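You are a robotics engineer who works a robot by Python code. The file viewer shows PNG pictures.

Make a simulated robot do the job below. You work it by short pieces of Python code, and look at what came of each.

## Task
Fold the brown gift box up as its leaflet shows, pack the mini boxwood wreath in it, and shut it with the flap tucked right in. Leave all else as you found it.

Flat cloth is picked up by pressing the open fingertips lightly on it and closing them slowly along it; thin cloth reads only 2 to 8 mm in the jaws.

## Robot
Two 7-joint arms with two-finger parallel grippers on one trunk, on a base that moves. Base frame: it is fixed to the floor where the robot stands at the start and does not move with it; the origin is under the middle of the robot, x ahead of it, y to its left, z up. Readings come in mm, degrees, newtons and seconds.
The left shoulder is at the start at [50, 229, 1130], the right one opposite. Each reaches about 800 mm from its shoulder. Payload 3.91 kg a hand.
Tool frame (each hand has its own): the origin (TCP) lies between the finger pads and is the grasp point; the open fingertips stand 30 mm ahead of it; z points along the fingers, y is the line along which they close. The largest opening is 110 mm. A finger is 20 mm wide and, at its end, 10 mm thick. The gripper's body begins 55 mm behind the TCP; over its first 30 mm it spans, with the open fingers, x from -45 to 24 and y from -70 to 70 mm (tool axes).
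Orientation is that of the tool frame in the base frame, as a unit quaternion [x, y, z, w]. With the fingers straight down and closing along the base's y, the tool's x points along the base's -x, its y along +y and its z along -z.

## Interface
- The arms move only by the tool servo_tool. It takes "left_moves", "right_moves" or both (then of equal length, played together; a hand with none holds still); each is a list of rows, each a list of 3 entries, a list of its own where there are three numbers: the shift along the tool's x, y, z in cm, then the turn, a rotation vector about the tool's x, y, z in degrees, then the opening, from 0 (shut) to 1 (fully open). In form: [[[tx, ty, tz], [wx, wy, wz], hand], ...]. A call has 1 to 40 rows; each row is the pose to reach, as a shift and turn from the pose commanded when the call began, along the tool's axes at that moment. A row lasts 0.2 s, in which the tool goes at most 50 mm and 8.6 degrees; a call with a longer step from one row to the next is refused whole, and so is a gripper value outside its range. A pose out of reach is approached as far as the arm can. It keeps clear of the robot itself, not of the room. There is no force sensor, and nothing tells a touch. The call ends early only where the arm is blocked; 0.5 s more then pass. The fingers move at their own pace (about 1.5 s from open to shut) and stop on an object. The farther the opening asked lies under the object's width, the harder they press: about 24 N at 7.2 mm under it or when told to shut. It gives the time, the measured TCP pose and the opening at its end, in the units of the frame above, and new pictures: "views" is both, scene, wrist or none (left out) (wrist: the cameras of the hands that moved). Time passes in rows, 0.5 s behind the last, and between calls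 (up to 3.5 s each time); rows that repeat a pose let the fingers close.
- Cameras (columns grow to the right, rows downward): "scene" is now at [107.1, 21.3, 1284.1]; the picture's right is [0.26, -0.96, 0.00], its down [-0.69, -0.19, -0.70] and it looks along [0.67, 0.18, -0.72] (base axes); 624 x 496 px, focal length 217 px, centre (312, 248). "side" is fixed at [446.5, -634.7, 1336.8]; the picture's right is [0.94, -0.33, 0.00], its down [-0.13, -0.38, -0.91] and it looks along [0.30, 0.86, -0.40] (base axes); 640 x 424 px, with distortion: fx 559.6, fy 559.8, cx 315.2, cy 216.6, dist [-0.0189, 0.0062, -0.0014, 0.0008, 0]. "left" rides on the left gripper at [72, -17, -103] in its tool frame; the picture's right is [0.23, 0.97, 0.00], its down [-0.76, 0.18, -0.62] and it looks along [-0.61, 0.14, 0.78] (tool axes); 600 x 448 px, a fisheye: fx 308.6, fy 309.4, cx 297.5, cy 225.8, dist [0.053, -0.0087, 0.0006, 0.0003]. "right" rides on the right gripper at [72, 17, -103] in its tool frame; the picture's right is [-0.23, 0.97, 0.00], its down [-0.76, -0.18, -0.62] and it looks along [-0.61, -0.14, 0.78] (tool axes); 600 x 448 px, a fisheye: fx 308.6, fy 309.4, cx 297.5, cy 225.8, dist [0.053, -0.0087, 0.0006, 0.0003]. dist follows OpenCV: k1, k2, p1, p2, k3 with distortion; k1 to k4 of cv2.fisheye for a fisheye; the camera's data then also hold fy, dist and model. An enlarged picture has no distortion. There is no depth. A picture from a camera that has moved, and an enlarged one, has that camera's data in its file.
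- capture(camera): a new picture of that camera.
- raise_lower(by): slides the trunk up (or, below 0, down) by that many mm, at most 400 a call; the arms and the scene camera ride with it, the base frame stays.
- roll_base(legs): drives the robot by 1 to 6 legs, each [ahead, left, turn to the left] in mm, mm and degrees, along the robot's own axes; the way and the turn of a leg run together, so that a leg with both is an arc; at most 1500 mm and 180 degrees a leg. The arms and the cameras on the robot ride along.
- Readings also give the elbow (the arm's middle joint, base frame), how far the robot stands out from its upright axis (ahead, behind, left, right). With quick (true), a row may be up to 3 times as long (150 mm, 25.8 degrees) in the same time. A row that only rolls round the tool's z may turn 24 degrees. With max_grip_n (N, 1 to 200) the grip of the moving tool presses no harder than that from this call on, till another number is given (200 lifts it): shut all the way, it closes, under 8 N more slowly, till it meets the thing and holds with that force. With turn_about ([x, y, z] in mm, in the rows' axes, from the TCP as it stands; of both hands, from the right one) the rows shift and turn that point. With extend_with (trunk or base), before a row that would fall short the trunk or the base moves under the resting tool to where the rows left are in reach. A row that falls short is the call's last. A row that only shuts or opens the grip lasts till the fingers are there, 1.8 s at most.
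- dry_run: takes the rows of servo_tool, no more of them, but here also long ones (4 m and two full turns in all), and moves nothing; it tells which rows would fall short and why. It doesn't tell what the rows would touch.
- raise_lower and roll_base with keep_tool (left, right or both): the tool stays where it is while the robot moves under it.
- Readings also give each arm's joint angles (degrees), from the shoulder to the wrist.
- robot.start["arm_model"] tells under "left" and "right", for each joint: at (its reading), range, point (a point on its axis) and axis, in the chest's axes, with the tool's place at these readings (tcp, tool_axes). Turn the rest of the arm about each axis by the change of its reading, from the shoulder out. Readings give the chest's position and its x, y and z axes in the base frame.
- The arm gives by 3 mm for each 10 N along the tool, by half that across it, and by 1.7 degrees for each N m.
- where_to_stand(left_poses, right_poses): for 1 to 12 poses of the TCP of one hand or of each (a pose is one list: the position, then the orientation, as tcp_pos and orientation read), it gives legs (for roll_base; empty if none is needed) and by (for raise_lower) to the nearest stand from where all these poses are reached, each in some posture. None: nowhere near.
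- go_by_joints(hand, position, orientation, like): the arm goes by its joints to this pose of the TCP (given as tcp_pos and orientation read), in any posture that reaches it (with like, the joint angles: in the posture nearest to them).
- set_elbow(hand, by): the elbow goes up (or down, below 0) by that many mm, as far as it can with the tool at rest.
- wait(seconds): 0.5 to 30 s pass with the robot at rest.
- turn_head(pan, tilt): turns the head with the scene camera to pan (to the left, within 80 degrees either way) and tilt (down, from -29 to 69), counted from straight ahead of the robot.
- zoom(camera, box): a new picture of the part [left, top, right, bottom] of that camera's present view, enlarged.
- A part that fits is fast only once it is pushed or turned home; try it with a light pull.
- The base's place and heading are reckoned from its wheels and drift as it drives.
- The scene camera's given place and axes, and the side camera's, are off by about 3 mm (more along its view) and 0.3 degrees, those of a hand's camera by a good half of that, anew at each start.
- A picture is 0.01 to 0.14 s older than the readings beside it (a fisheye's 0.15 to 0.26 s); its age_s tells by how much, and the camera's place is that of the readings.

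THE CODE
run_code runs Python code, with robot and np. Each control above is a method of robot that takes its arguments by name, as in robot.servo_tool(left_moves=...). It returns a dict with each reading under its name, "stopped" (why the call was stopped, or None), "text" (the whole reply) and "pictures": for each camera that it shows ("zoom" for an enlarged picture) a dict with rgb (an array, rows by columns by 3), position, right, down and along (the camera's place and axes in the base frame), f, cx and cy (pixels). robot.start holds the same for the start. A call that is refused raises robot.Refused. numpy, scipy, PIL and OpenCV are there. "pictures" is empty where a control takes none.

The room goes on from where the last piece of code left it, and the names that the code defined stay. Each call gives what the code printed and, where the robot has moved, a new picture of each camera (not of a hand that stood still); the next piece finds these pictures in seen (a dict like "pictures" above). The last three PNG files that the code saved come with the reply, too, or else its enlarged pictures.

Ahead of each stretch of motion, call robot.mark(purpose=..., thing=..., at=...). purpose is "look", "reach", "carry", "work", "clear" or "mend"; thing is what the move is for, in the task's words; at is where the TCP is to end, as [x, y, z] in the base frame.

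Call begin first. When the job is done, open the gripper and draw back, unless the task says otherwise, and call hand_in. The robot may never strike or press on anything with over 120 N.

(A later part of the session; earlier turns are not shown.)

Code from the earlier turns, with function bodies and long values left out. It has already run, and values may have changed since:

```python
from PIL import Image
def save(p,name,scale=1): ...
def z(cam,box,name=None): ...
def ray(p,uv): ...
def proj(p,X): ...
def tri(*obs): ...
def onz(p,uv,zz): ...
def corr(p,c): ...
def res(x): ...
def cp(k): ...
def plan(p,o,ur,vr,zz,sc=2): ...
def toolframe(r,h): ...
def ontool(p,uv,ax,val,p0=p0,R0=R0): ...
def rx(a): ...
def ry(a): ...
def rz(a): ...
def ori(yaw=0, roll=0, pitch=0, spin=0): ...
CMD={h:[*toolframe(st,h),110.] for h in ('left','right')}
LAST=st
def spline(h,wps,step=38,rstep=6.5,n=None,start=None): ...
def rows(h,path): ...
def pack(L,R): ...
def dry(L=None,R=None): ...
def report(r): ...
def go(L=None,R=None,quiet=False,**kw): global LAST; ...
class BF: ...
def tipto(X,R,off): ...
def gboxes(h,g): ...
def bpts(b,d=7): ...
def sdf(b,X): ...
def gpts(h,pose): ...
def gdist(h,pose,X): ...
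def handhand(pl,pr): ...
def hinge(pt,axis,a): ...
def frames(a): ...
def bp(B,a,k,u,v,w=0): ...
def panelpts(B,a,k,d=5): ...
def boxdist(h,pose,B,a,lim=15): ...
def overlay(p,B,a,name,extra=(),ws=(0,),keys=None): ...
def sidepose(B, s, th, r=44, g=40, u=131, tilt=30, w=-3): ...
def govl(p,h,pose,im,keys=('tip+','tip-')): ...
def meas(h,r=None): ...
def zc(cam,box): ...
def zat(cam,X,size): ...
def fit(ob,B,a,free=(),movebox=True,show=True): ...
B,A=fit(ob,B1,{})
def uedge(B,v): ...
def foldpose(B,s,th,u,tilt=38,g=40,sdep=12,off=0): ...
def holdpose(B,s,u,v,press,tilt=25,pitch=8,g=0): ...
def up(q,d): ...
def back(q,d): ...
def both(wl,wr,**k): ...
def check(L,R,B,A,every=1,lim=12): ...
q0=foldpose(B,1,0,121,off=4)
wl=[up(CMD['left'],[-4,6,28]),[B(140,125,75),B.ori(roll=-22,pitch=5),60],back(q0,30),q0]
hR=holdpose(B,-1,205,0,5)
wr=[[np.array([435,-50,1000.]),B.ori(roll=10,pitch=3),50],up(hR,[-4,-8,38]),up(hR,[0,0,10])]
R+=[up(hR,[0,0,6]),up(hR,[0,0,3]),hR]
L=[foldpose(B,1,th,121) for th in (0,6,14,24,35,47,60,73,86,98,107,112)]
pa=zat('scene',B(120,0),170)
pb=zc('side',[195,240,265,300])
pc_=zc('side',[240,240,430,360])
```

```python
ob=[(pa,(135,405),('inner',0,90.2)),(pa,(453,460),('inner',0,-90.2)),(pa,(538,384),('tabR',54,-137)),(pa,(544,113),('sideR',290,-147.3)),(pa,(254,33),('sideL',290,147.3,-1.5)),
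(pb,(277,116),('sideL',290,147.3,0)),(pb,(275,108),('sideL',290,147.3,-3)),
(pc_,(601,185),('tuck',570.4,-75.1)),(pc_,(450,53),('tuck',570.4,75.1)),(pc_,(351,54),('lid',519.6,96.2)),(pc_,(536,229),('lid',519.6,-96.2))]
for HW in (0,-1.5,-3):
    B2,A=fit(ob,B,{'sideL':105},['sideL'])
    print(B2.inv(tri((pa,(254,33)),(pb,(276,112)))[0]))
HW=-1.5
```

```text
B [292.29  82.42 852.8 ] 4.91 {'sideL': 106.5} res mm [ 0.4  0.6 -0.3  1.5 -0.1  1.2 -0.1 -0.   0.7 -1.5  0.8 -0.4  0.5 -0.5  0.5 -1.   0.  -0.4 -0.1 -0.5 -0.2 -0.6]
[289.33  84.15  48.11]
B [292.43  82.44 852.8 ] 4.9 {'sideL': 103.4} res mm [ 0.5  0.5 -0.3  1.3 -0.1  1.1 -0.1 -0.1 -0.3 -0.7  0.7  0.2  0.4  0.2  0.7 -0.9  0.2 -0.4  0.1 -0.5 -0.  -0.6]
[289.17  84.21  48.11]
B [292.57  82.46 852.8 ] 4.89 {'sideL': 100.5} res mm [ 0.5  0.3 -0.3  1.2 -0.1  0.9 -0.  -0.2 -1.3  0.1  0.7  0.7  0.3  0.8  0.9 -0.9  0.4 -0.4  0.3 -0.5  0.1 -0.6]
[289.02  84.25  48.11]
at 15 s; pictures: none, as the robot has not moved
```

```python
B=B2
L=[foldpose(B,1,th,123) for th in (112,119,124)]
robot.mark(purpose='work',thing='left side wall of the gift box',at=L[-1][0].tolist())
r=go(L)
pa=zat('scene',B(120,0),170); pb=zc('side',[195,240,265,300])
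save(pa,'a.png'); save(pb,'b.png'); pa1,pb1=pa,pb
qa=[B(140,96,52),B.ori(roll=-10),50]
L=spline('left',[foldpose(B,1,95,126,tilt=30,g=46),qa],step=14,rstep=5)
check(L,None,B,{'sideL':90})
r=go(L)
pa=zat('scene',B(120,0),170); pb=zc('side',[195,240,265,300])
Image.fromarray(np.hstack([pa1['rgb'],pa['rgb']])).save('a.png'); Image.fromarray(np.hstack([pb1['rgb'],pb['rgb']])).save('b.png')
```

```text
left pos [406.3 173.7 920.4] err [-2.13  2.59  0.54] rot err [0.4  0.18 0.14] gap 41.1 q [52.8, 62.5, -56.5, 115.8, 99.1, -67.0, 49.0] elbow [182.4, 495.0, 1042.5]
right pos [500.9  95.8 883.5] err [ 0.32 -1.72  5.28] rot err [-0.12 -0.14 -0.03] gap 0.0 q [72.0, 8.1, -78.6, 77.8, -105.4, 68.6, -115.7] elbow [348.2, -252.5, 1036.4]
t 15.7 stopped None chest [0.0, 1.1, 1127.8]
0 (48.3, 'fin-', 'rail') L {'sideL': (-4.4, 'tip+'), 'tabL': (0.4, 'tip+')} R 
1 (48.0, 'fin-', 'rail') L {'sideL': (-4.1, 'tip+'), 'tabL': (1.8, 'tip+')} R 
2 (46.3, 'rail', 'body') L {'sideL': (0.1, 'tip+'), 'tabL': (3.6, 'tip+')} R 
3 (41.0, 'rail', 'body') L {'sideL': (4.4, 'tip+'), 'tabL': (7.6, 'tip+')} R 
4 (34.3, 'rail', 'body') L {'sideL': (9.8, 'tip+')} R 
5 (26.0, 'rail', 'body') L {} R 
6 (20.0, 'rail', 'body') L {} R 
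7 (18.1, 'body', 'body') L {} R 
left pos [424.  191.9 907. ] err [0.13 1.85 2.2 ] rot err [-0.22 -0.04  0.06] gap 49.2 q [64.9, 51.6, -65.5, 112.2, 82.2, -90.7, 61.6] elbow [242.3, 460.6, 1048.8]
right pos [500.8  96.1 883.5] err [ 0.22 -1.42  5.28] rot err [-0.02 -0.17  0.09] gap 0.0 q [72.0, 8.0, -78.6, 77.8, -105.5, 68.5, -115.6] elbow [348.2, -252.5, 1036.4]
t 17.8 stopped None chest [0.0, 0.9, 1127.8]
at 18 s; pictures: scene, left, side, a.png, b.png
```

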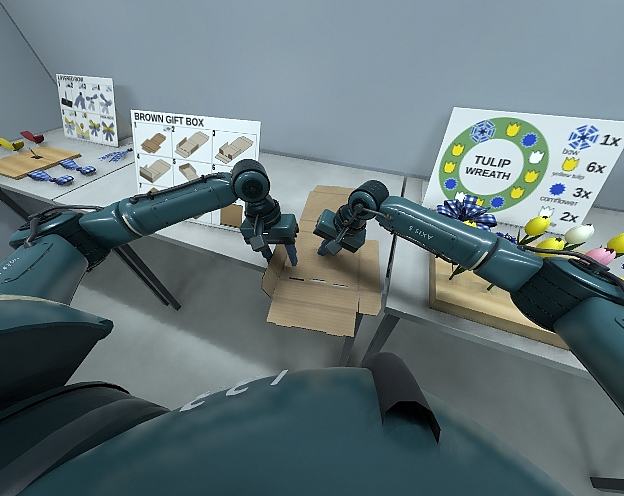

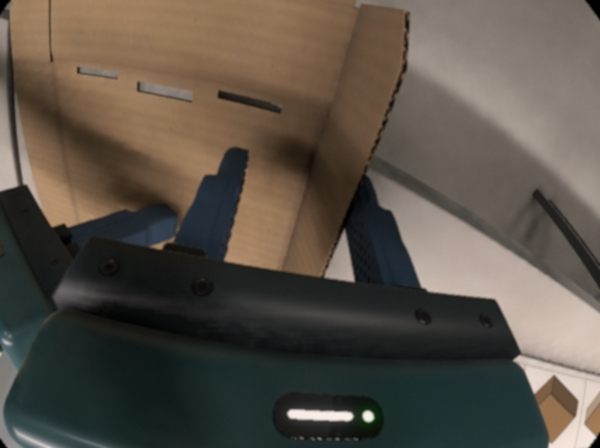

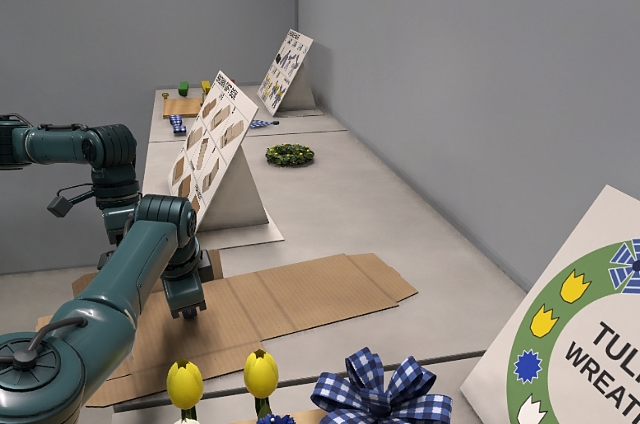

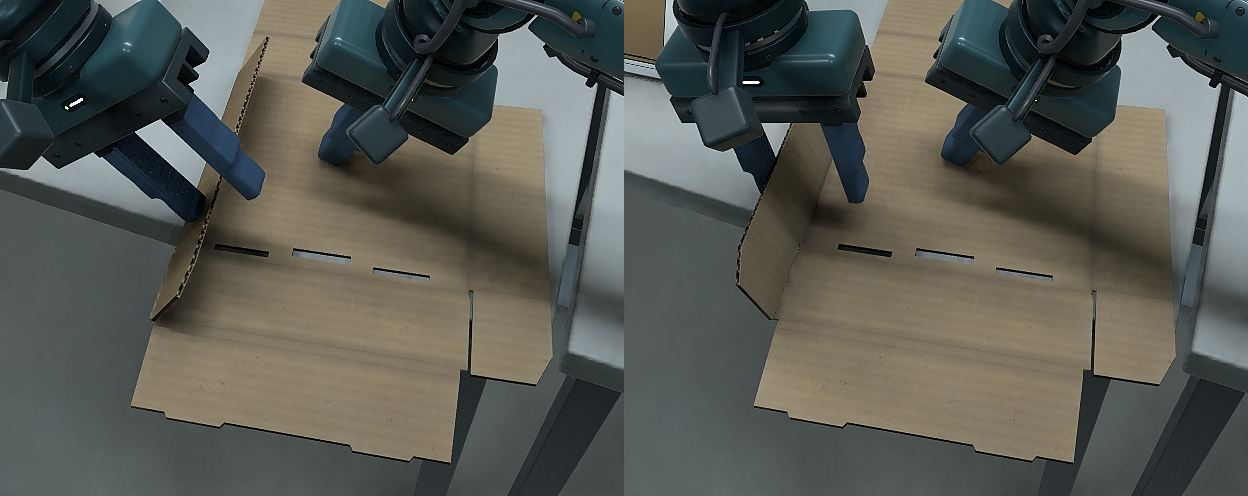

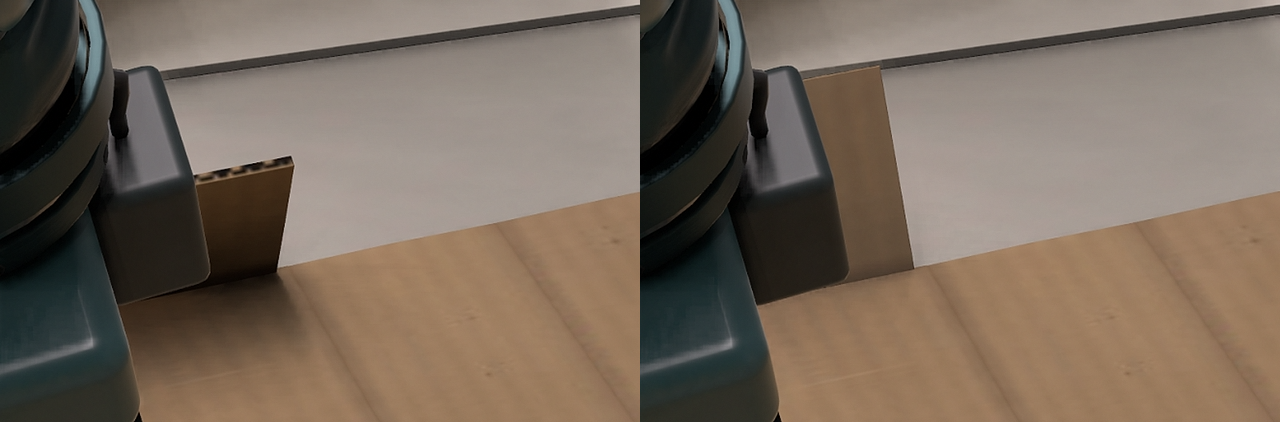

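```python
_,A1=fit([(pb1,(294,164),('sideL',290,147.3,0)),(pa1,(267,38),('sideL',290,147.3,-1.5))],B,{'sideL':120},['sideL'],False)
_,A1=fit([(pb,(240,67),('sideL',290,147.3,0))],B,{'sideL':60},['sideL'],False)
print(CMD['left'][0],LAST['left_tcp_pos'])
qb=[B(135,114,48),B.ori(roll=-18),76]
L=spline('left',[qb],step=8,rstep=3)
check(L[-1:],None,B,{'sideL':40})
r=go(L)
pa=zat('scene',B(120,0),170); pb=zc('side',[185,240,255,300]); save(pa,'a.png'); save(pb,'b.png')
```

```text
B [292.57  82.46 852.8 ] 4.89 {'sideL': 120.4} res mm [ 1.   0.2  0.3 -1.3]
B [292.57  82.46 852.8 ] 4.89 {'sideL': 59.0} res mm [-0.  -0.1]
[423.87 190.05 904.8 ] [424.0, 191.9, 907.0]
0 (45.3, 'rail', 'body') L {'sideL': (11.2, 'tip+')} R 
left pos [416.9 208.3 901.2] err [-0.45  0.74  0.4 ] rot err [ 0.05 -0.3  -0.2 ] gap 75.6 q [59.8, 58.6, -62.1, 113.8, 86.7, -82.4, 55.3] elbow [207.1, 484.9, 1046.9]
right pos [500.8  96.3 883.5] err [ 0.22 -1.22  5.28] rot err [-0.03 -0.19  0.2 ] gap 0.0 q [72.0, 8.0, -78.6, 77.8, -105.4, 68.5, -115.6] elbow [348.2, -252.5, 1036.4]
t 19.4 stopped None chest [0.1, 0.9, 1127.8]
at 19 s; pictures: scene, left, side, a.png, b.png
```

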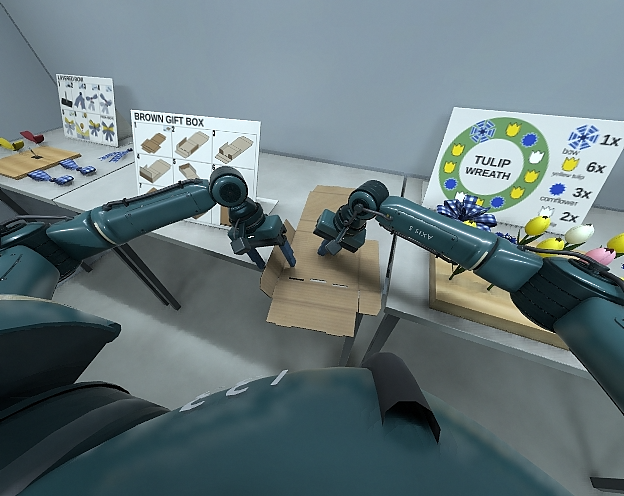

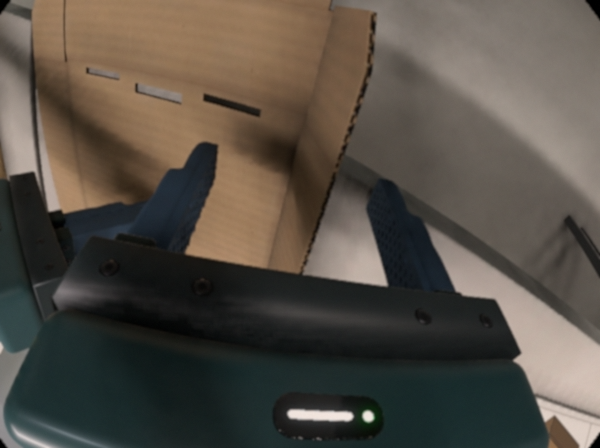

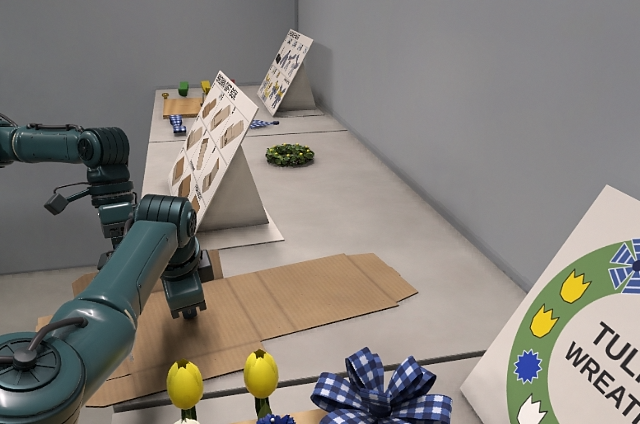

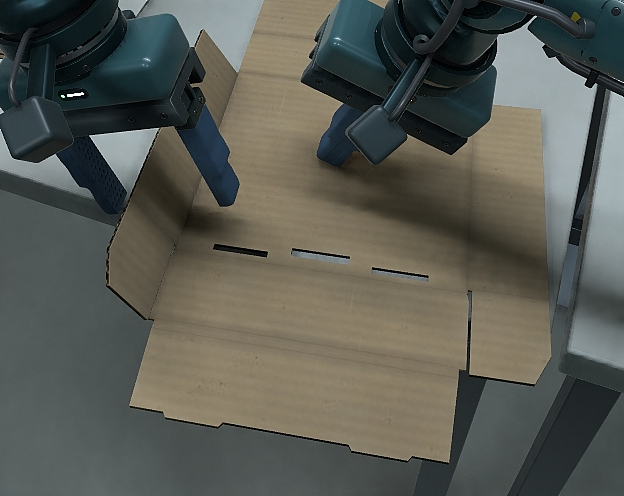

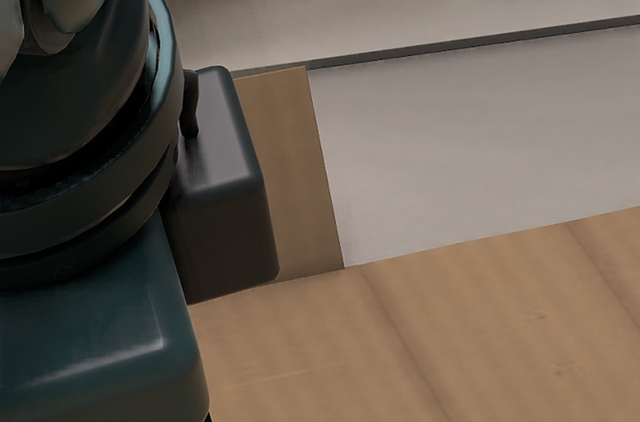

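```python
ob=[(pa,(130,405),('inner',0,90.2)),(pa,(449,460),('inner',0,-90.2)),(pa,(534,383),('tabR',54,-137)),(pa,(541,110),('sideR',290,-147.3)),(pa,(203,29),('sideL',290,147.3,0)),(pa,(109,284),('tabL',54,137,0)),
(pb,(305,67),('sideL',290,147.3,0)),(pb,(343,267),('sideL',290,97,0))]
B,A=fit(ob,B,{'sideL':55},['sideL'])
for th in (120,140,155,165,172):
    q=foldpose(B,1,th,135,tilt=30,g=30,sdep=14); print(th,B.inv(q[0]),handhand(q,CMD['right']),boxdist('left',q,B,{'sideL':th}))
```

```text
B [292.4   82.73 852.8 ] 5.06 {'sideL': 59.2} res mm [-0.   0.  -0.1  0.6  0.4  0.5 -0.8 -0.5 -0.1 -0.1 -0.   1.1  0.6 -0.5  1.1  0.2]
120 [135.    81.16  64.17] (34.4, 'rail', 'body') {'sideL': (0.1, 'tip+'), 'tabL': (12.0, 'tip+')}
140 [135.    71.03  56.35] (23.7, 'rail', 'body') {'sideL': (0.1, 'tip+'), 'tabL': (12.0, 'tip+')}
155 [135.    65.54  48.46] (18.2, 'rail', 'body') {'base': (10.4, 'tip+'), 'sideL': (-0.8, 'tip+'), 'tabL': (12.0, 'tip+')}
165 [135.    63.1   42.52] (17.0, 'rail', 'body') {'base': (4.8, 'tip+'), 'sideL': (-1.2, 'tip+'), 'tabL': (12.0, 'tip+'), 'front': (14.9, 'tip+')}
172 [135.    62.03  38.15] (17.7, 'rail', 'body') {'base': (1.2, 'tip+'), 'sideL': (-1.7, 'tip+'), 'tabL': (12.0, 'tip+'), 'front': (14.0, 'tip+')}
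at 19 s; pictures: none, as the robot has not moved
```

```python
def foldpose2(B,s,th,u,tilt=26,g=36,sdep=11):
    q=foldpose(B,s,th,u,tilt,g,sdep)
    if th>180-tilt:  # the finger's outer tip edge touches first
        k='sideL' if s>0 else 'sideR'; n=bp(B,{k:th},k,u,s*120,-4)-bp(B,{k:th},k,u,s*120,-3)
        q[0]=q[0]+n*8*np.sin(np.radians(th-180+tilt))
    return q
L=spline('left',[foldpose2(B,1,58,138,tilt=24,g=50)],n=4)
L+=[foldpose2(B,1,th,138,g=g) for th,g in ((72,42),(88,36),(104,36),(120,36),(135,36),(148,36),(158,36),(165,36),(165,36))]
check(L[-2:],None,B,{'sideL':165})
robot.mark(purpose='work',thing='left side wall of the gift box',at=L[-1][0].tolist())
r=go(L)
pa1=zat('scene',B(120,0),170); pb1=zc('side',[185,240,255,300]); 
L=[foldpose2(B,1,th,138) for th in (155,138,120,104)]
L+=spline('left',[[B(140,100,50),B.ori(roll=-18),56]],start=L[-1],n=4)
r=go(L)
pa=zat('scene',B(120,0),170); pb=zc('side',[185,240,255,300])
Image.fromarray(np.hstack([pa1['rgb'],pa['rgb']])).save('a.png'); Image.fromarray(np.hstack([pb1['rgb'],pb['rgb']])).save('b.png')
```

```text
0 (10.6, 'rail', 'body') L {'base': (7.4, 'tip+'), 'sideL': (0.1, 'tip+')} R 
1 (10.6, 'rail', 'body') L {'base': (7.4, 'tip+'), 'sideL': (0.1, 'tip+')} R 
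left pos [423.5 153.7 906.4] err [-1.46  3.43  7.47] rot err [ 0.57 -0.12 -0.09] gap 36.4 q [59.9, 52.8, -62.7, 112.7, 87.4, -77.0, 58.9] elbow [229.2, 462.4, 1038.0]
right pos [500.8  96.1 883.6] err [ 0.22 -1.42  5.38] rot err [-0.13 -0.39  0.03] gap 0.0 q [72.0, 8.1, -78.6, 77.7, -105.6, 68.4, -115.7] elbow [348.2, -252.5, 1036.4]
t 22.5 stopped None chest [-1.6, 0.5, 1129.7]
left pos [422.2 195.3 902.4] err [-0.84  0.62 -0.4 ] rot err [ 0.38 -0.12 -0.05] gap 55.6 q [61.3, 56.1, -63.3, 112.7, 86.0, -83.0, 56.9] elbow [217.3, 478.0, 1046.2]
right pos [500.8  96.3 883.5] err [ 0.22 -1.22  5.28] rot err [-0.02 -0.17  0.09] gap 0.0 q [72.0, 8.0, -78.6, 77.8, -105.5, 68.5, -115.7] elbow [348.2, -252.5, 1036.4]
t 25.2 stopped None chest [-0.5, 0.5, 1128.7]
at 25 s; pictures: scene, left, side, a.png, b.png
```

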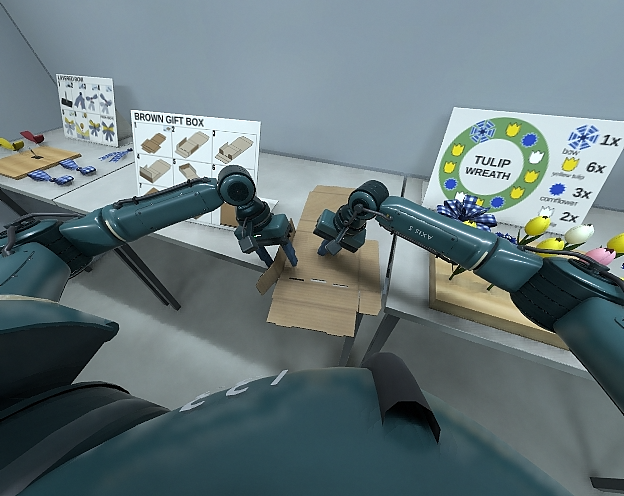

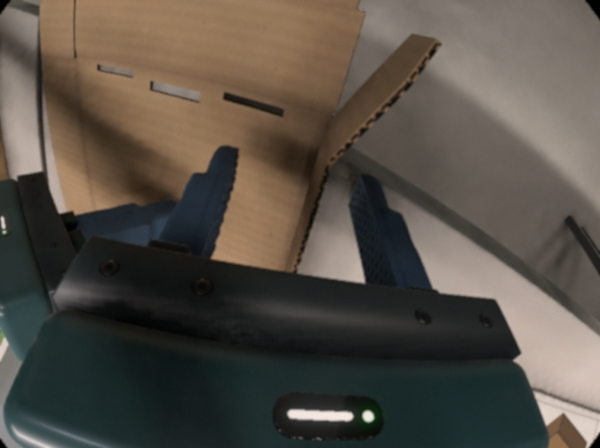

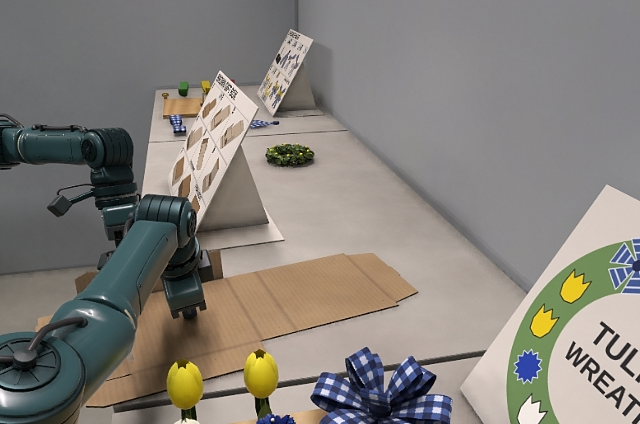

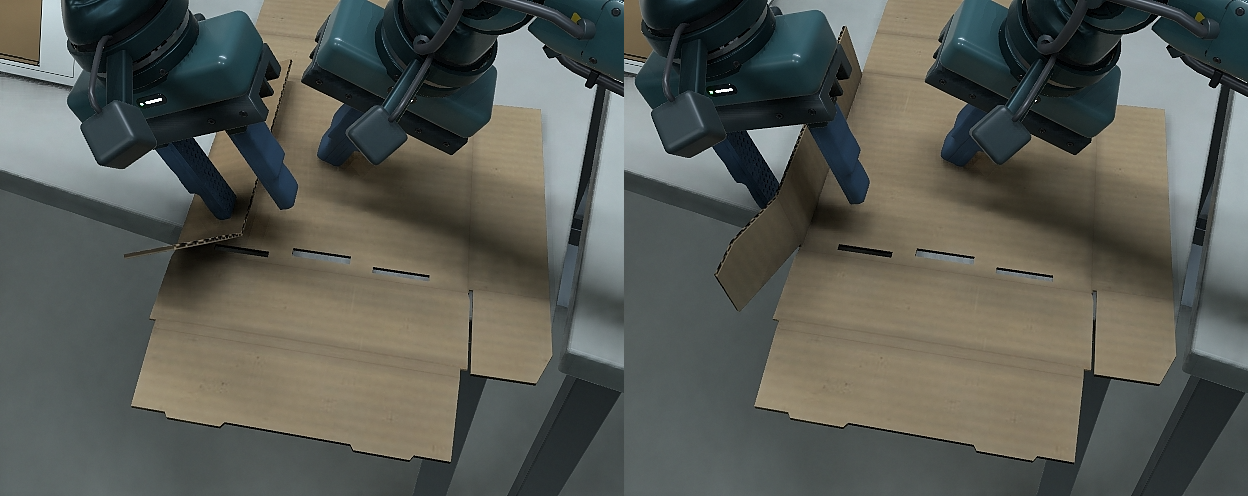

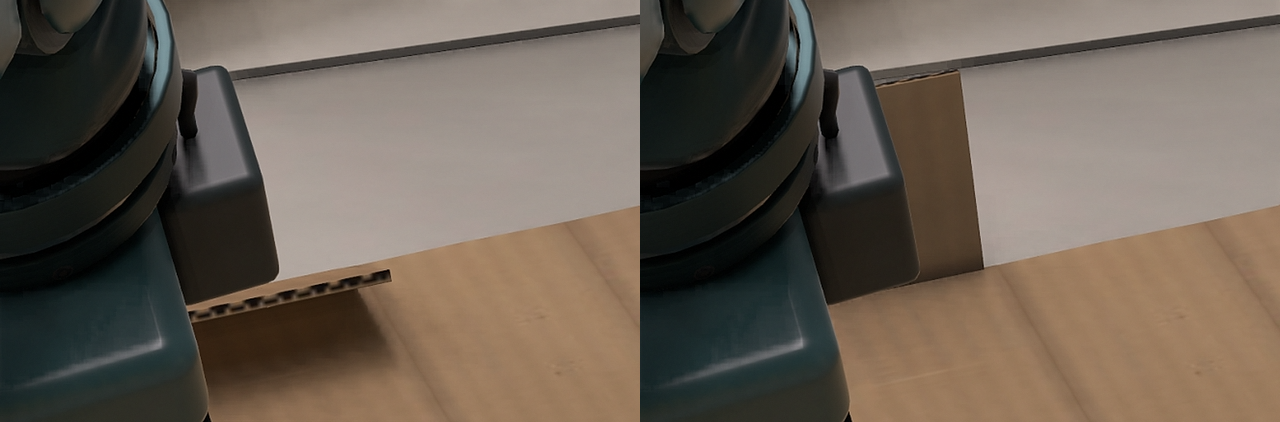

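```python
_,A1=fit([(pb1,(390,281),('sideL',290,147.3,0)),(pb1,(388,270),('sideL',290,147.3,-3)),(pa1,(291,61),('sideL',290,147.3,-1.5)),(pa1,(243,235),('sideL',113,147.3,-1.5)),(pa1,(124,256),('tabL',54,99.5,-1.5))],B,{'sideL':150,'tabL':-80},['sideL','tabL'],False)
_,A=fit([(pb,(320,71),('sideL',290,147.3,0)),(pa,(219,27),('sideL',290,147.3,0)),(pa,(113,309),('tabL',54,99.5,0)),(pa,(92,276),('tabL',54,137,0))],B,{'sideL':75,'tabL':-40},['sideL','tabL'],False)
p_=zat('scene',B(100,110,20),60); overlay(p_,B,A,'a.png'); save(p_,'b.png')
save(z('left',[260,10,460,210]),'c.png')
```

```text
B [292.4   82.73 852.8 ] 5.06 {'sideL': 153.8, 'tabL': -46.7} res mm [ 1.2  0.5  1.1  0.1  0.1 -0.4 -1.6  0.5 -0.3  0.1]
B [292.4   82.73 852.8 ] 5.06 {'sideL': 77.0, 'tabL': -26.7} res mm [ 0.5 -0.1  1.2 -1.1  0.3  1.7 -1.4  0.2]
at 25 s; pictures: a.png, b.png, c.png
```

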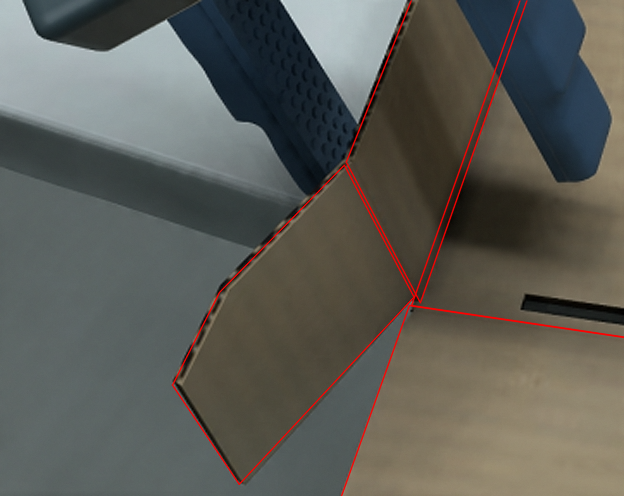

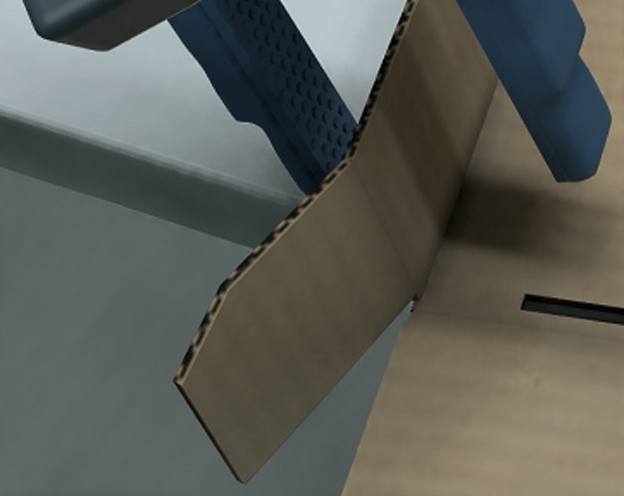

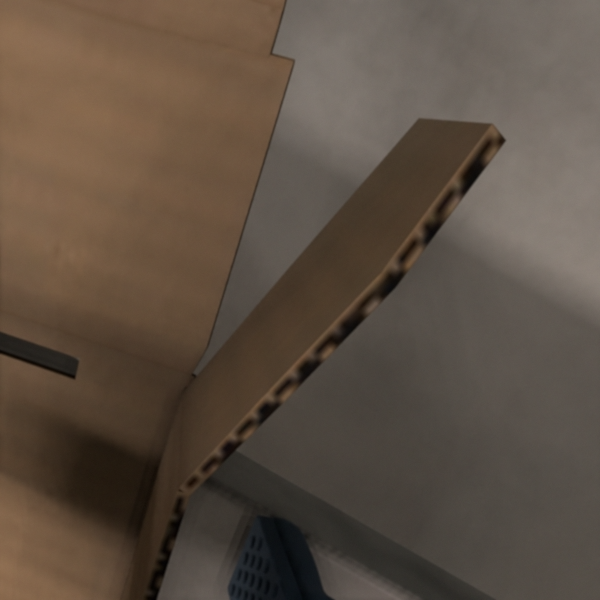

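```python
Rp=B.ori(roll=-13); pp=bp(B,A,'sideL',148,96.5+52,-1.5)
L=spline('left',[[pp,Rp,30]],n=4)+[[pp,Rp,0]]
check(L[:4],None,B,A)
robot.mark(purpose='reach',thing='left side wall of the gift box',at=pp.tolist())
r=go(L)
Bn=BF((268.9,130.0),-6.3)
def moved(q,Ba,Bb): return [Bb(*Ba.inv(q[0])),Bb.R@Ba.R.T@q[1],q[2]]
ql=moved(CMD['left'],B,Bn)
q0=foldpose(Bn,-1,0,121,off=4)
wr=[up(CMD['right'],[-3,-8,30]),[Bn(150,-100,80),Bn.ori(roll=33,pitch=3),30],back(q0,32)]
R=spline('right',wr,step=26)
L=[CMD['left']]*2+spline('left',[ql],n=len(R)-2)
check(L,R,Bn,A,2); dry(L,R)
```

```text
0 (31.2, 'rail', 'body') L {} R 
1 (31.5, 'rail', 'body') L {} R 
2 (32.2, 'rail', 'body') L {} R 
3 (32.6, 'rail', 'body') L {} R 
left pos [429.9 203.4 901.8] err [-0.38 -0.15 -0.17] rot err [-0.1   0.1  -0.11] gap 2.5 q [63.3, 54.2, -64.7, 110.6, 83.8, -87.1, 57.3] elbow [229.4, 468.5, 1046.1]
right pos [500.6  98.4 883.3] err [0.02 0.88 5.08] rot err [-0.02 -0.17  0.09] gap 0.0 q [72.0, 8.0, -78.6, 77.8, -105.5, 68.5, -115.7] elbow [348.2, -252.5, 1036.4]
t 27.0 stopped None chest [-0.5, 0.5, 1128.7]
0 (31.1, 'body', 'body') L {'sideL': (-0.8, 'fin+')} R {'base': (2.0, 'tip-')}
2 (42.3, 'body', 'rail') L {'sideL': (-1.3, 'fin+')} R {}
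4 (72.3, 'body', 'rail') L {'sideL': (-4.2, 'fin+')} R {}
6 (113.7, 'body', 'rail') L {'sideL': (-3.9, 'fin+')} R {}
8 (150.6, 'rail', 'tip+') L {'sideL': (-4.3, 'tip+')} R {}
10 (192.5, 'rail', 'tip+') L {'sideL': (-2.1, 'tip+')} R {}
every row is in reach
at 27 s; pictures: scene, left, side
```

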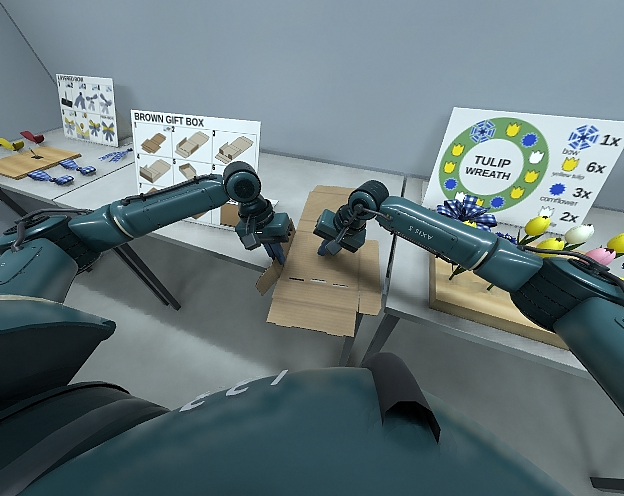

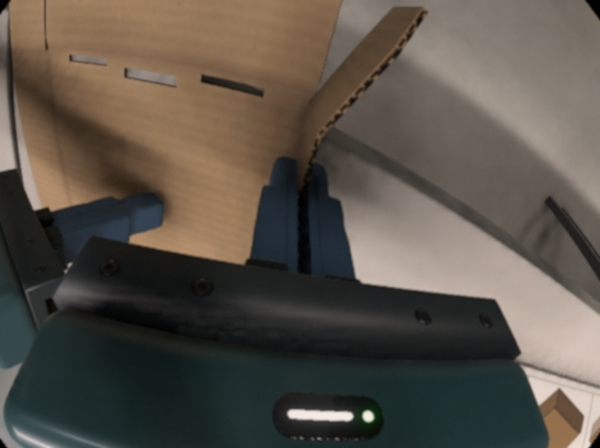

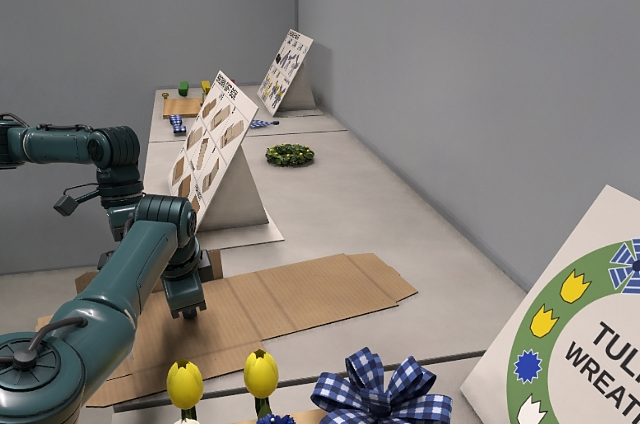

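```python
robot.mark(purpose='carry',thing='brown gift box blank',at=ql[0].tolist())
r=go(L,R)
pa=zat('scene',Bn(130,0),190); overlay(pa,Bn,A,'a.png')
pb=zc('side',[200,240,440,380]); overlay(pb,Bn,A,'b.png')
pr=robot.capture(camera='right')['pictures']['right']; overlay(pr,Bn,A,'c.png',keys=['base','sideR','tabR','front'])
```

```text
left pos [428.1 221.7 901.9] err [ 0.22  0.4  -0.07] rot err [-0.11  0.    0.18] gap 2.5 q [63.3, 55.9, -64.2, 108.8, 86.7, -88.7, 43.0] elbow [222.2, 475.3, 1052.7]
right pos [368.4 -45.7 900. ] err [-2.64  1.75  1.34] rot err [-0.02 -0.19 -0.19] gap 39.5 q [59.2, 46.6, -71.6, 123.9, -102.4, 60.2, -102.5] elbow [247.5, -438.4, 1019.5]
t 29.8 stopped None chest [-0.1, 0.8, 1128.6]
at 30 s; pictures: scene, right, left, side, a.png, b.png, c.png
```

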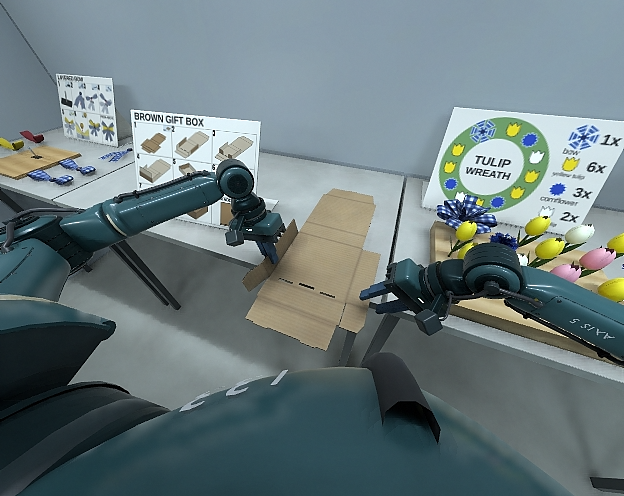

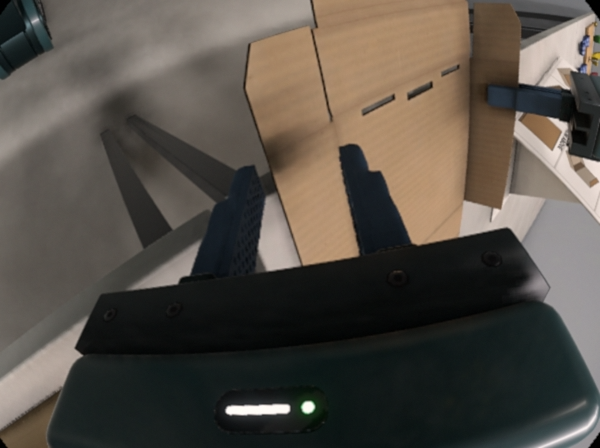

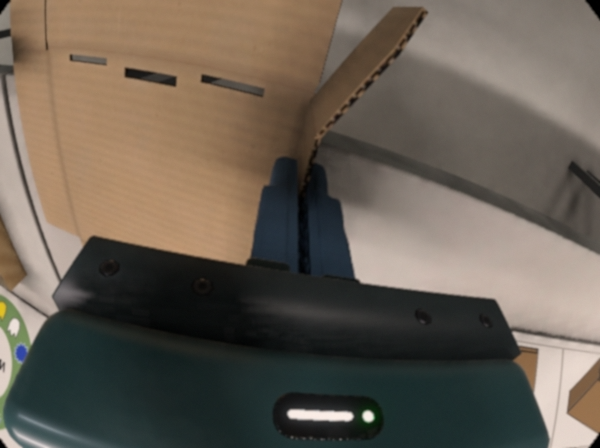

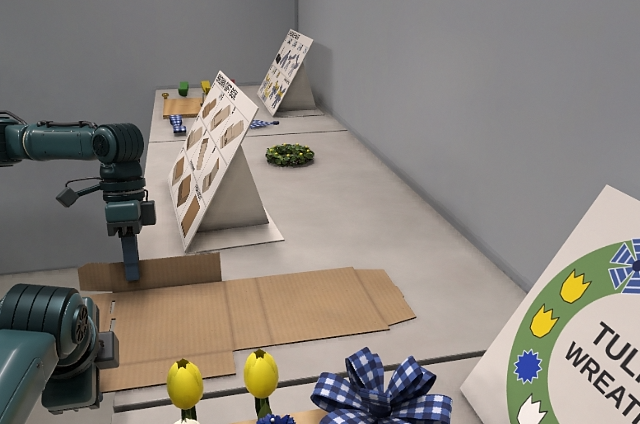

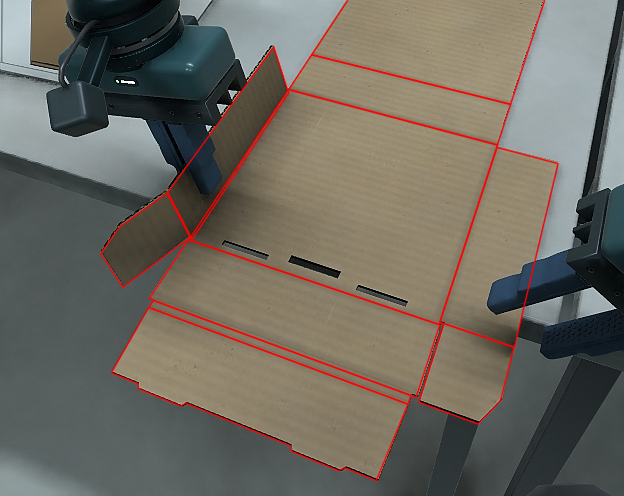

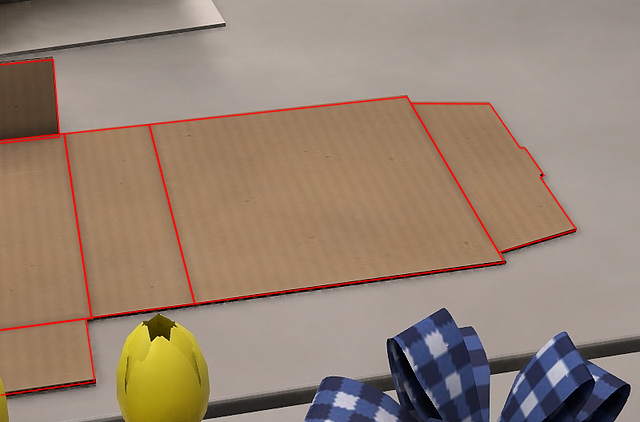

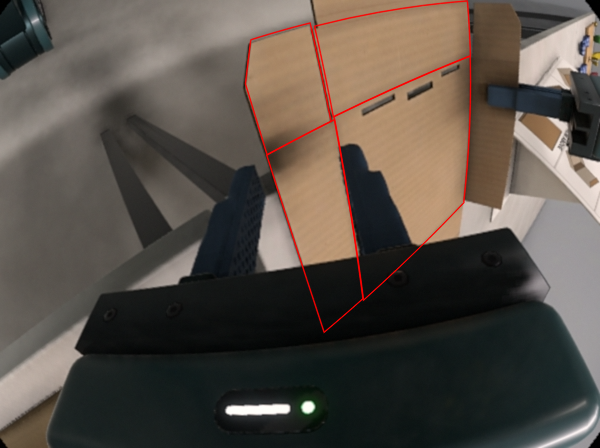

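```python
B=Bn
CMD['right'][0]=CMD['right'][0]+[-1.3,0.4,0.7]
hL=holdpose(B,1,212,2,6.5,tilt=23)
c=CMD['left']
o=[c[0],c[1],16]
wl=[back(o,36),[B(190,55,88),B.ori(roll=-19,pitch=5),6],up(hL,[-2,5,35]),up(hL,[0,0,11])]
L=[o]+spline('left',wl,start=o,step=28)+[up(hL,[0,0,7]),up(hL,[0,0,3]),hL]
R=[CMD['right']]*(len(L)-6)+spline('right',[q0],n=6)
check(L,R,B,A,2); dry(L,R)
for th in (120,150): print(handhand(hL,foldpose2(B,-1,th,134)))
robot.mark(purpose='reach',thing='right side wall of the gift box',at=q0[0].tolist())
r=go(L,R)
pa=zat('scene',B(130,0),190); overlay(pa,B,A,'a.png')
```

```text
0 (198.8, 'rail', 'tip+') L {'sideL': (6.5, 'fin+')} R {}
2 (215.4, 'tip-', 'tip+') L {'sideL': (6.5, 'tip-')} R {}
4 (196.3, 'tip-', 'tip+') L {'sideL': (8.5, 'tip+')} R {}
6 (160.4, 'tip-', 'tip+') L {} R {}
8 (130.3, 'rail', 'rail') L {} R {}
10 (118.4, 'rail', 'rail') L {'base': (3.3, 'tip+')} R {'sideR': (5.6, 'tip-'), 'tabR': (5.9, 'tip-')}
12 (110.1, 'rail', 'rail') L {'base': (-2.9, 'tip+')} R {'sideR': (4.0, 'tip-'), 'tabR': (4.2, 'tip-')}
every row is in reach
(29.7, 'body', 'rail')
(20.8, 'body', 'rail')
left pos [484.6 111.3 883.4] err [ 0.43 -1.26  6.51] rot err [-0.33 -0.41  0.04] gap 0.1 q [61.2, 40.2, -65.0, 99.4, 79.1, -75.8, 47.6] elbow [270.2, 416.6, 1018.7]
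right pos [372.9 -25.8 874. ] err [-0.31  2.07  0.56] rot err [-0.27 -0.21 -0.08] gap 39.5 q [57.0, 42.2, -74.1, 120.1, -107.1, 58.4, -102.2] elbow [258.1, -421.1, 1003.4]
t 33.1 stopped None chest [-1.1, 0.3, 1129.8]
at 33 s; pictures: scene, right, left, side, a.png
```

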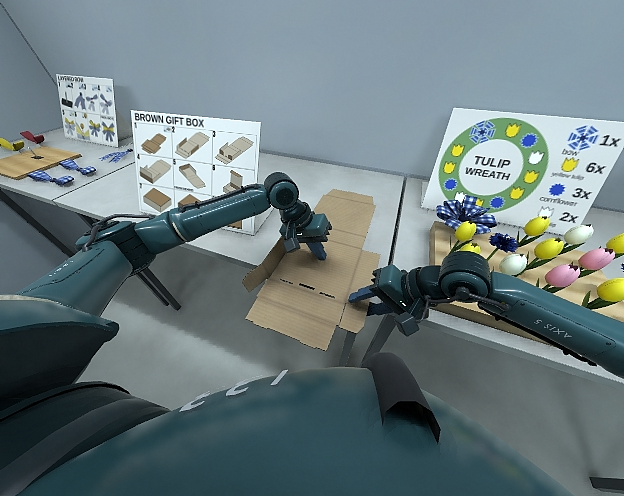

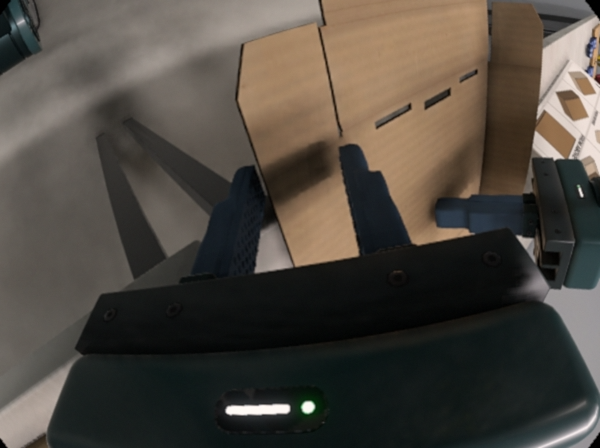

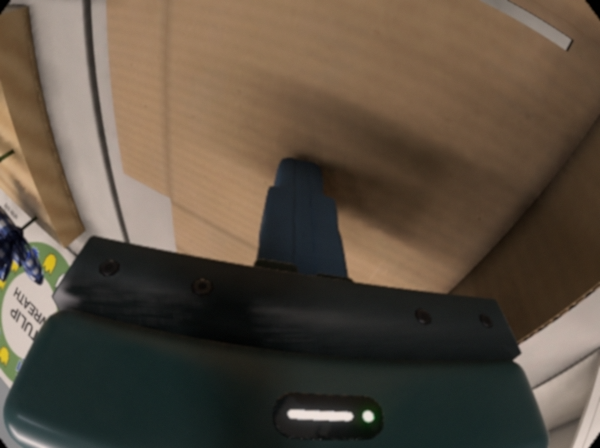

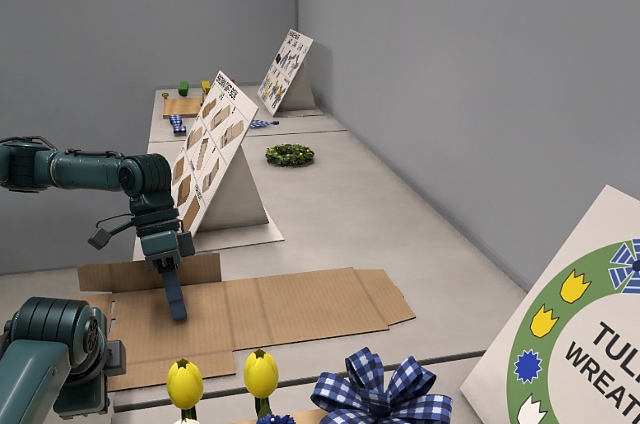

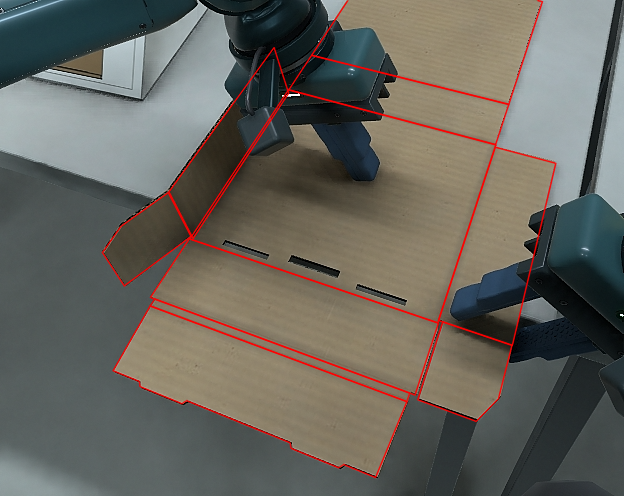

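```python
seq=[(0,121,38,40),(7,121,38,40),(16,122,38,40),(27,124,38,40),(39,126,38,40),(52,128,38,40),(66,129,36,39),(81,130,33,38),(96,130,30,37),(111,130,28,36),(125,130,26,36),(138,130,26,36),(147,130,26,36),(152,130,26,36)]
R=[foldpose2(B,-1,th,u,tilt=t,g=g) for th,u,t,g in seq]
robot.mark(purpose='work',thing='right side wall of the gift box',at=R[-1][0].tolist())
r=go(None,R)
pa=zat('scene',B(130,0),190); overlay(pa,B,{**A,'sideR':146},'a.png')
pb=zc('side',[80,310,260,410]); overlay(pb,B,{**A,'sideR':146},'b.png')
```

```text
left pos [486.8 114.3 882.6] err [2.63 1.74 5.71] rot err [ 0.02 -0.5   0.2 ] gap 0.1 q [61.3, 40.4, -65.0, 99.4, 78.9, -76.0, 47.6] elbow [271.0, 418.3, 1018.4]
right pos [390.9  55.5 911. ] err [-0.76 -1.77  5.29] rot err [-0.43 -0.04 -0.07] gap 36.5 q [70.2, 20.1, -77.4, 107.4, -106.3, 75.0, -90.0] elbow [332.4, -316.7, 1032.6]
t 36.4 stopped None chest [-1.6, 0.1, 1129.6]
at 37 s; pictures: scene, right, side, a.png, b.png
```

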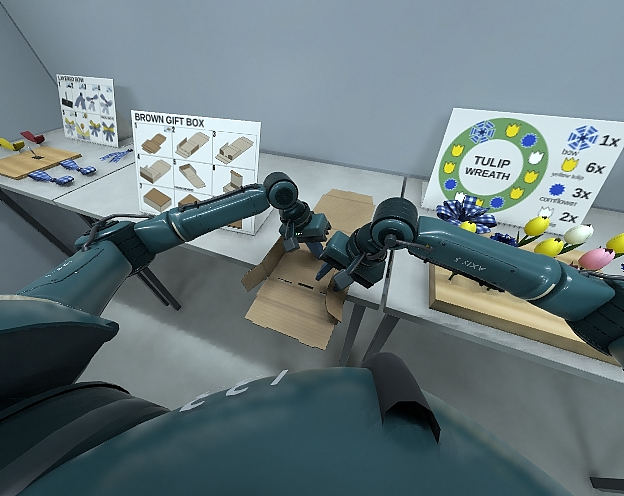

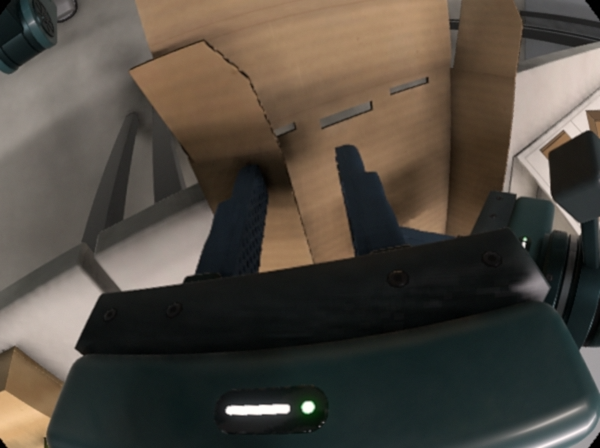

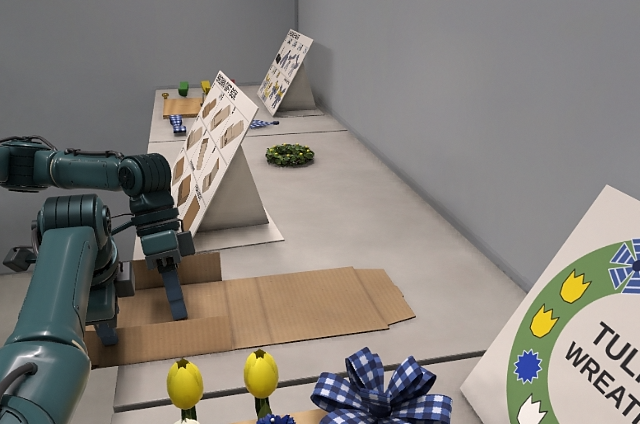

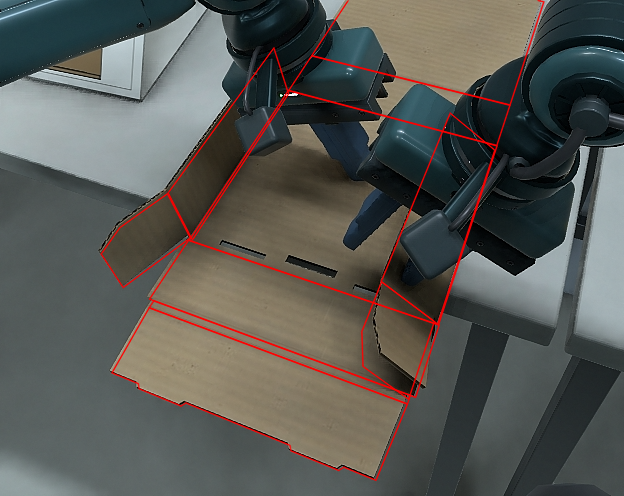

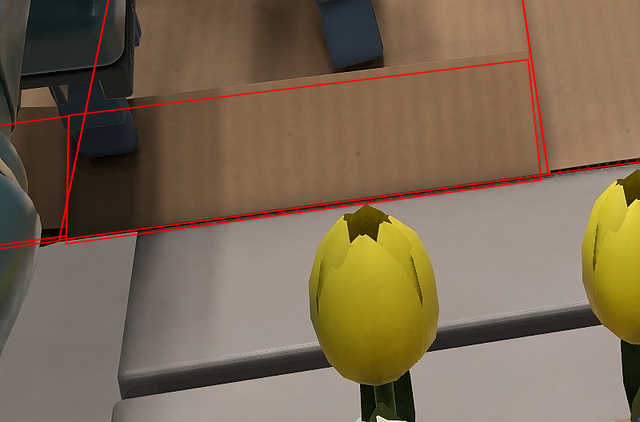

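```python
B=BF(B(0,1.8)[:2],B.a-0.2)
def tabpose(B,s,th,ph,rr=36,tilt=23,hh=24,extra=0,spin=0):
    ks,kt=('sideL','tabL') if s>0 else ('sideR','tabR'); a={ks:th,kt:ph}
    X=bp(B,a,kt,113.5-rr,s*(96.5+hh),-3); n=bp(B,a,kt,113.5-rr,s*(96.5+hh),-4)-X
    R=B.ori(roll=-s*tilt,spin=spin); nt=R.T@n
    sup=7*(abs(nt[0])+abs(nt[1]))+3
    return [tipto(X+n*(sup-extra),R,[0,0,29.5]),R,0]
A={**A,'sideR':73,'tabR':-10}
R=[foldpose2(B,-1,th,130,tilt=t) for th,t in ((143,26),(128,27),(110,28),(92,29),(75,29))]
t0=tabpose(B,-1,73,-24)
w1=[R[-1][0]+B.R@[-12,-28,10],R[-1][1],26]; w2=up(t0,B.R@[6,-6,22]); w2[2]=4
R+=spline('right',[w1,w2,t0],start=R[-1],n=7)
check(None,R[4:],B,A)
for ph in (30,60,90,120,150,165):
    q=tabpose(B,-1,73,ph); print(ph,B.inv(q[0]),handhand(CMD['left'],q),boxdist('right',q,B,{**A,'tabR':ph}))
```

```text
0 (61.5, 'body', 'rail') L  R {'sideR': (-1.0, 'tip-'), 'tabR': (6.7, 'tip-')}
1 (67.5, 'body', 'rail') L  R {'sideR': (2.4, 'tip-'), 'tabR': (6.0, 'tip-')}
2 (82.9, 'rail', 'tip+') L  R {}
3 (95.4, 'body', 'rail') L  R {}
4 (102.6, 'body', 'rail') L  R {'sideR': (7.6, 'tip+'), 'tabR': (6.7, 'tip+')}
5 (105.3, 'body', 'rail') L  R {'tabR': (8.4, 'tip+')}
6 (104.3, 'body', 'rail') L  R {'tabR': (9.3, 'tip+')}
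7 (101.5, 'cam', 'rail') L  R {'tabR': (8.5, 'fin+')}
30 [  75.31 -109.45   50.32] (72.4, 'cam', 'rail') {'tabR': (0.5, 'tip+')}
60 [ 83.34 -91.94  55.67] (57.6, 'cam', 'rail') {'tabR': (-0.2, 'tip+')}
90 [102.   -80.62  59.13] (48.6, 'cam', 'rail') {'tabR': (-1.0, 'fin-')}
120 [119.34 -78.51  59.77] (39.4, 'body', 'rail') {'tabR': (-1.5, 'fin-')}
150 [137.66 -86.21  57.42] (29.5, 'body', 'rail') {'sideR': (10.7, 'fin-'), 'tabR': (-1.6, 'fin-')}
165 [144.9  -94.09  55.01] (31.9, 'body', 'rail') {'sideR': (2.5, 'fin-'), 'tabR': (-2.2, 'tip-')}
at 37 s; pictures: none, as the robot has not moved
```

```python
robot.mark(purpose='reach',thing='right corner tab of the gift box',at=t0[0].tolist())
r=go(None,R)
pa=zat('scene',B(130,0),190); overlay(pa,B,A,'a.png')
pb=zc('side',[80,310,260,410]); overlay(pb,B,A,'b.png')
```

```text
left pos [486.6 114.2 882.6] err [2.43 1.64 5.71] rot err [ 0.02 -0.53  0.09] gap 0.1 q [61.3, 40.4, -65.0, 99.4, 79.0, -76.0, 47.6] elbow [274.5, 418.3, 1018.8]
right pos [338.4 -16.9 892.6] err [-0.37  1.18 -0.86] rot err [ 0.11 -0.07 -0.07] gap 0.1 q [66.2, 34.2, -78.4, 124.8, -109.0, 76.2, -86.2] elbow [293.7, -387.8, 1026.7]
t 40.0 stopped None chest [-1.2, 0.6, 1129.6]
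at 40 s; pictures: scene, right, side, a.png, b.png
```

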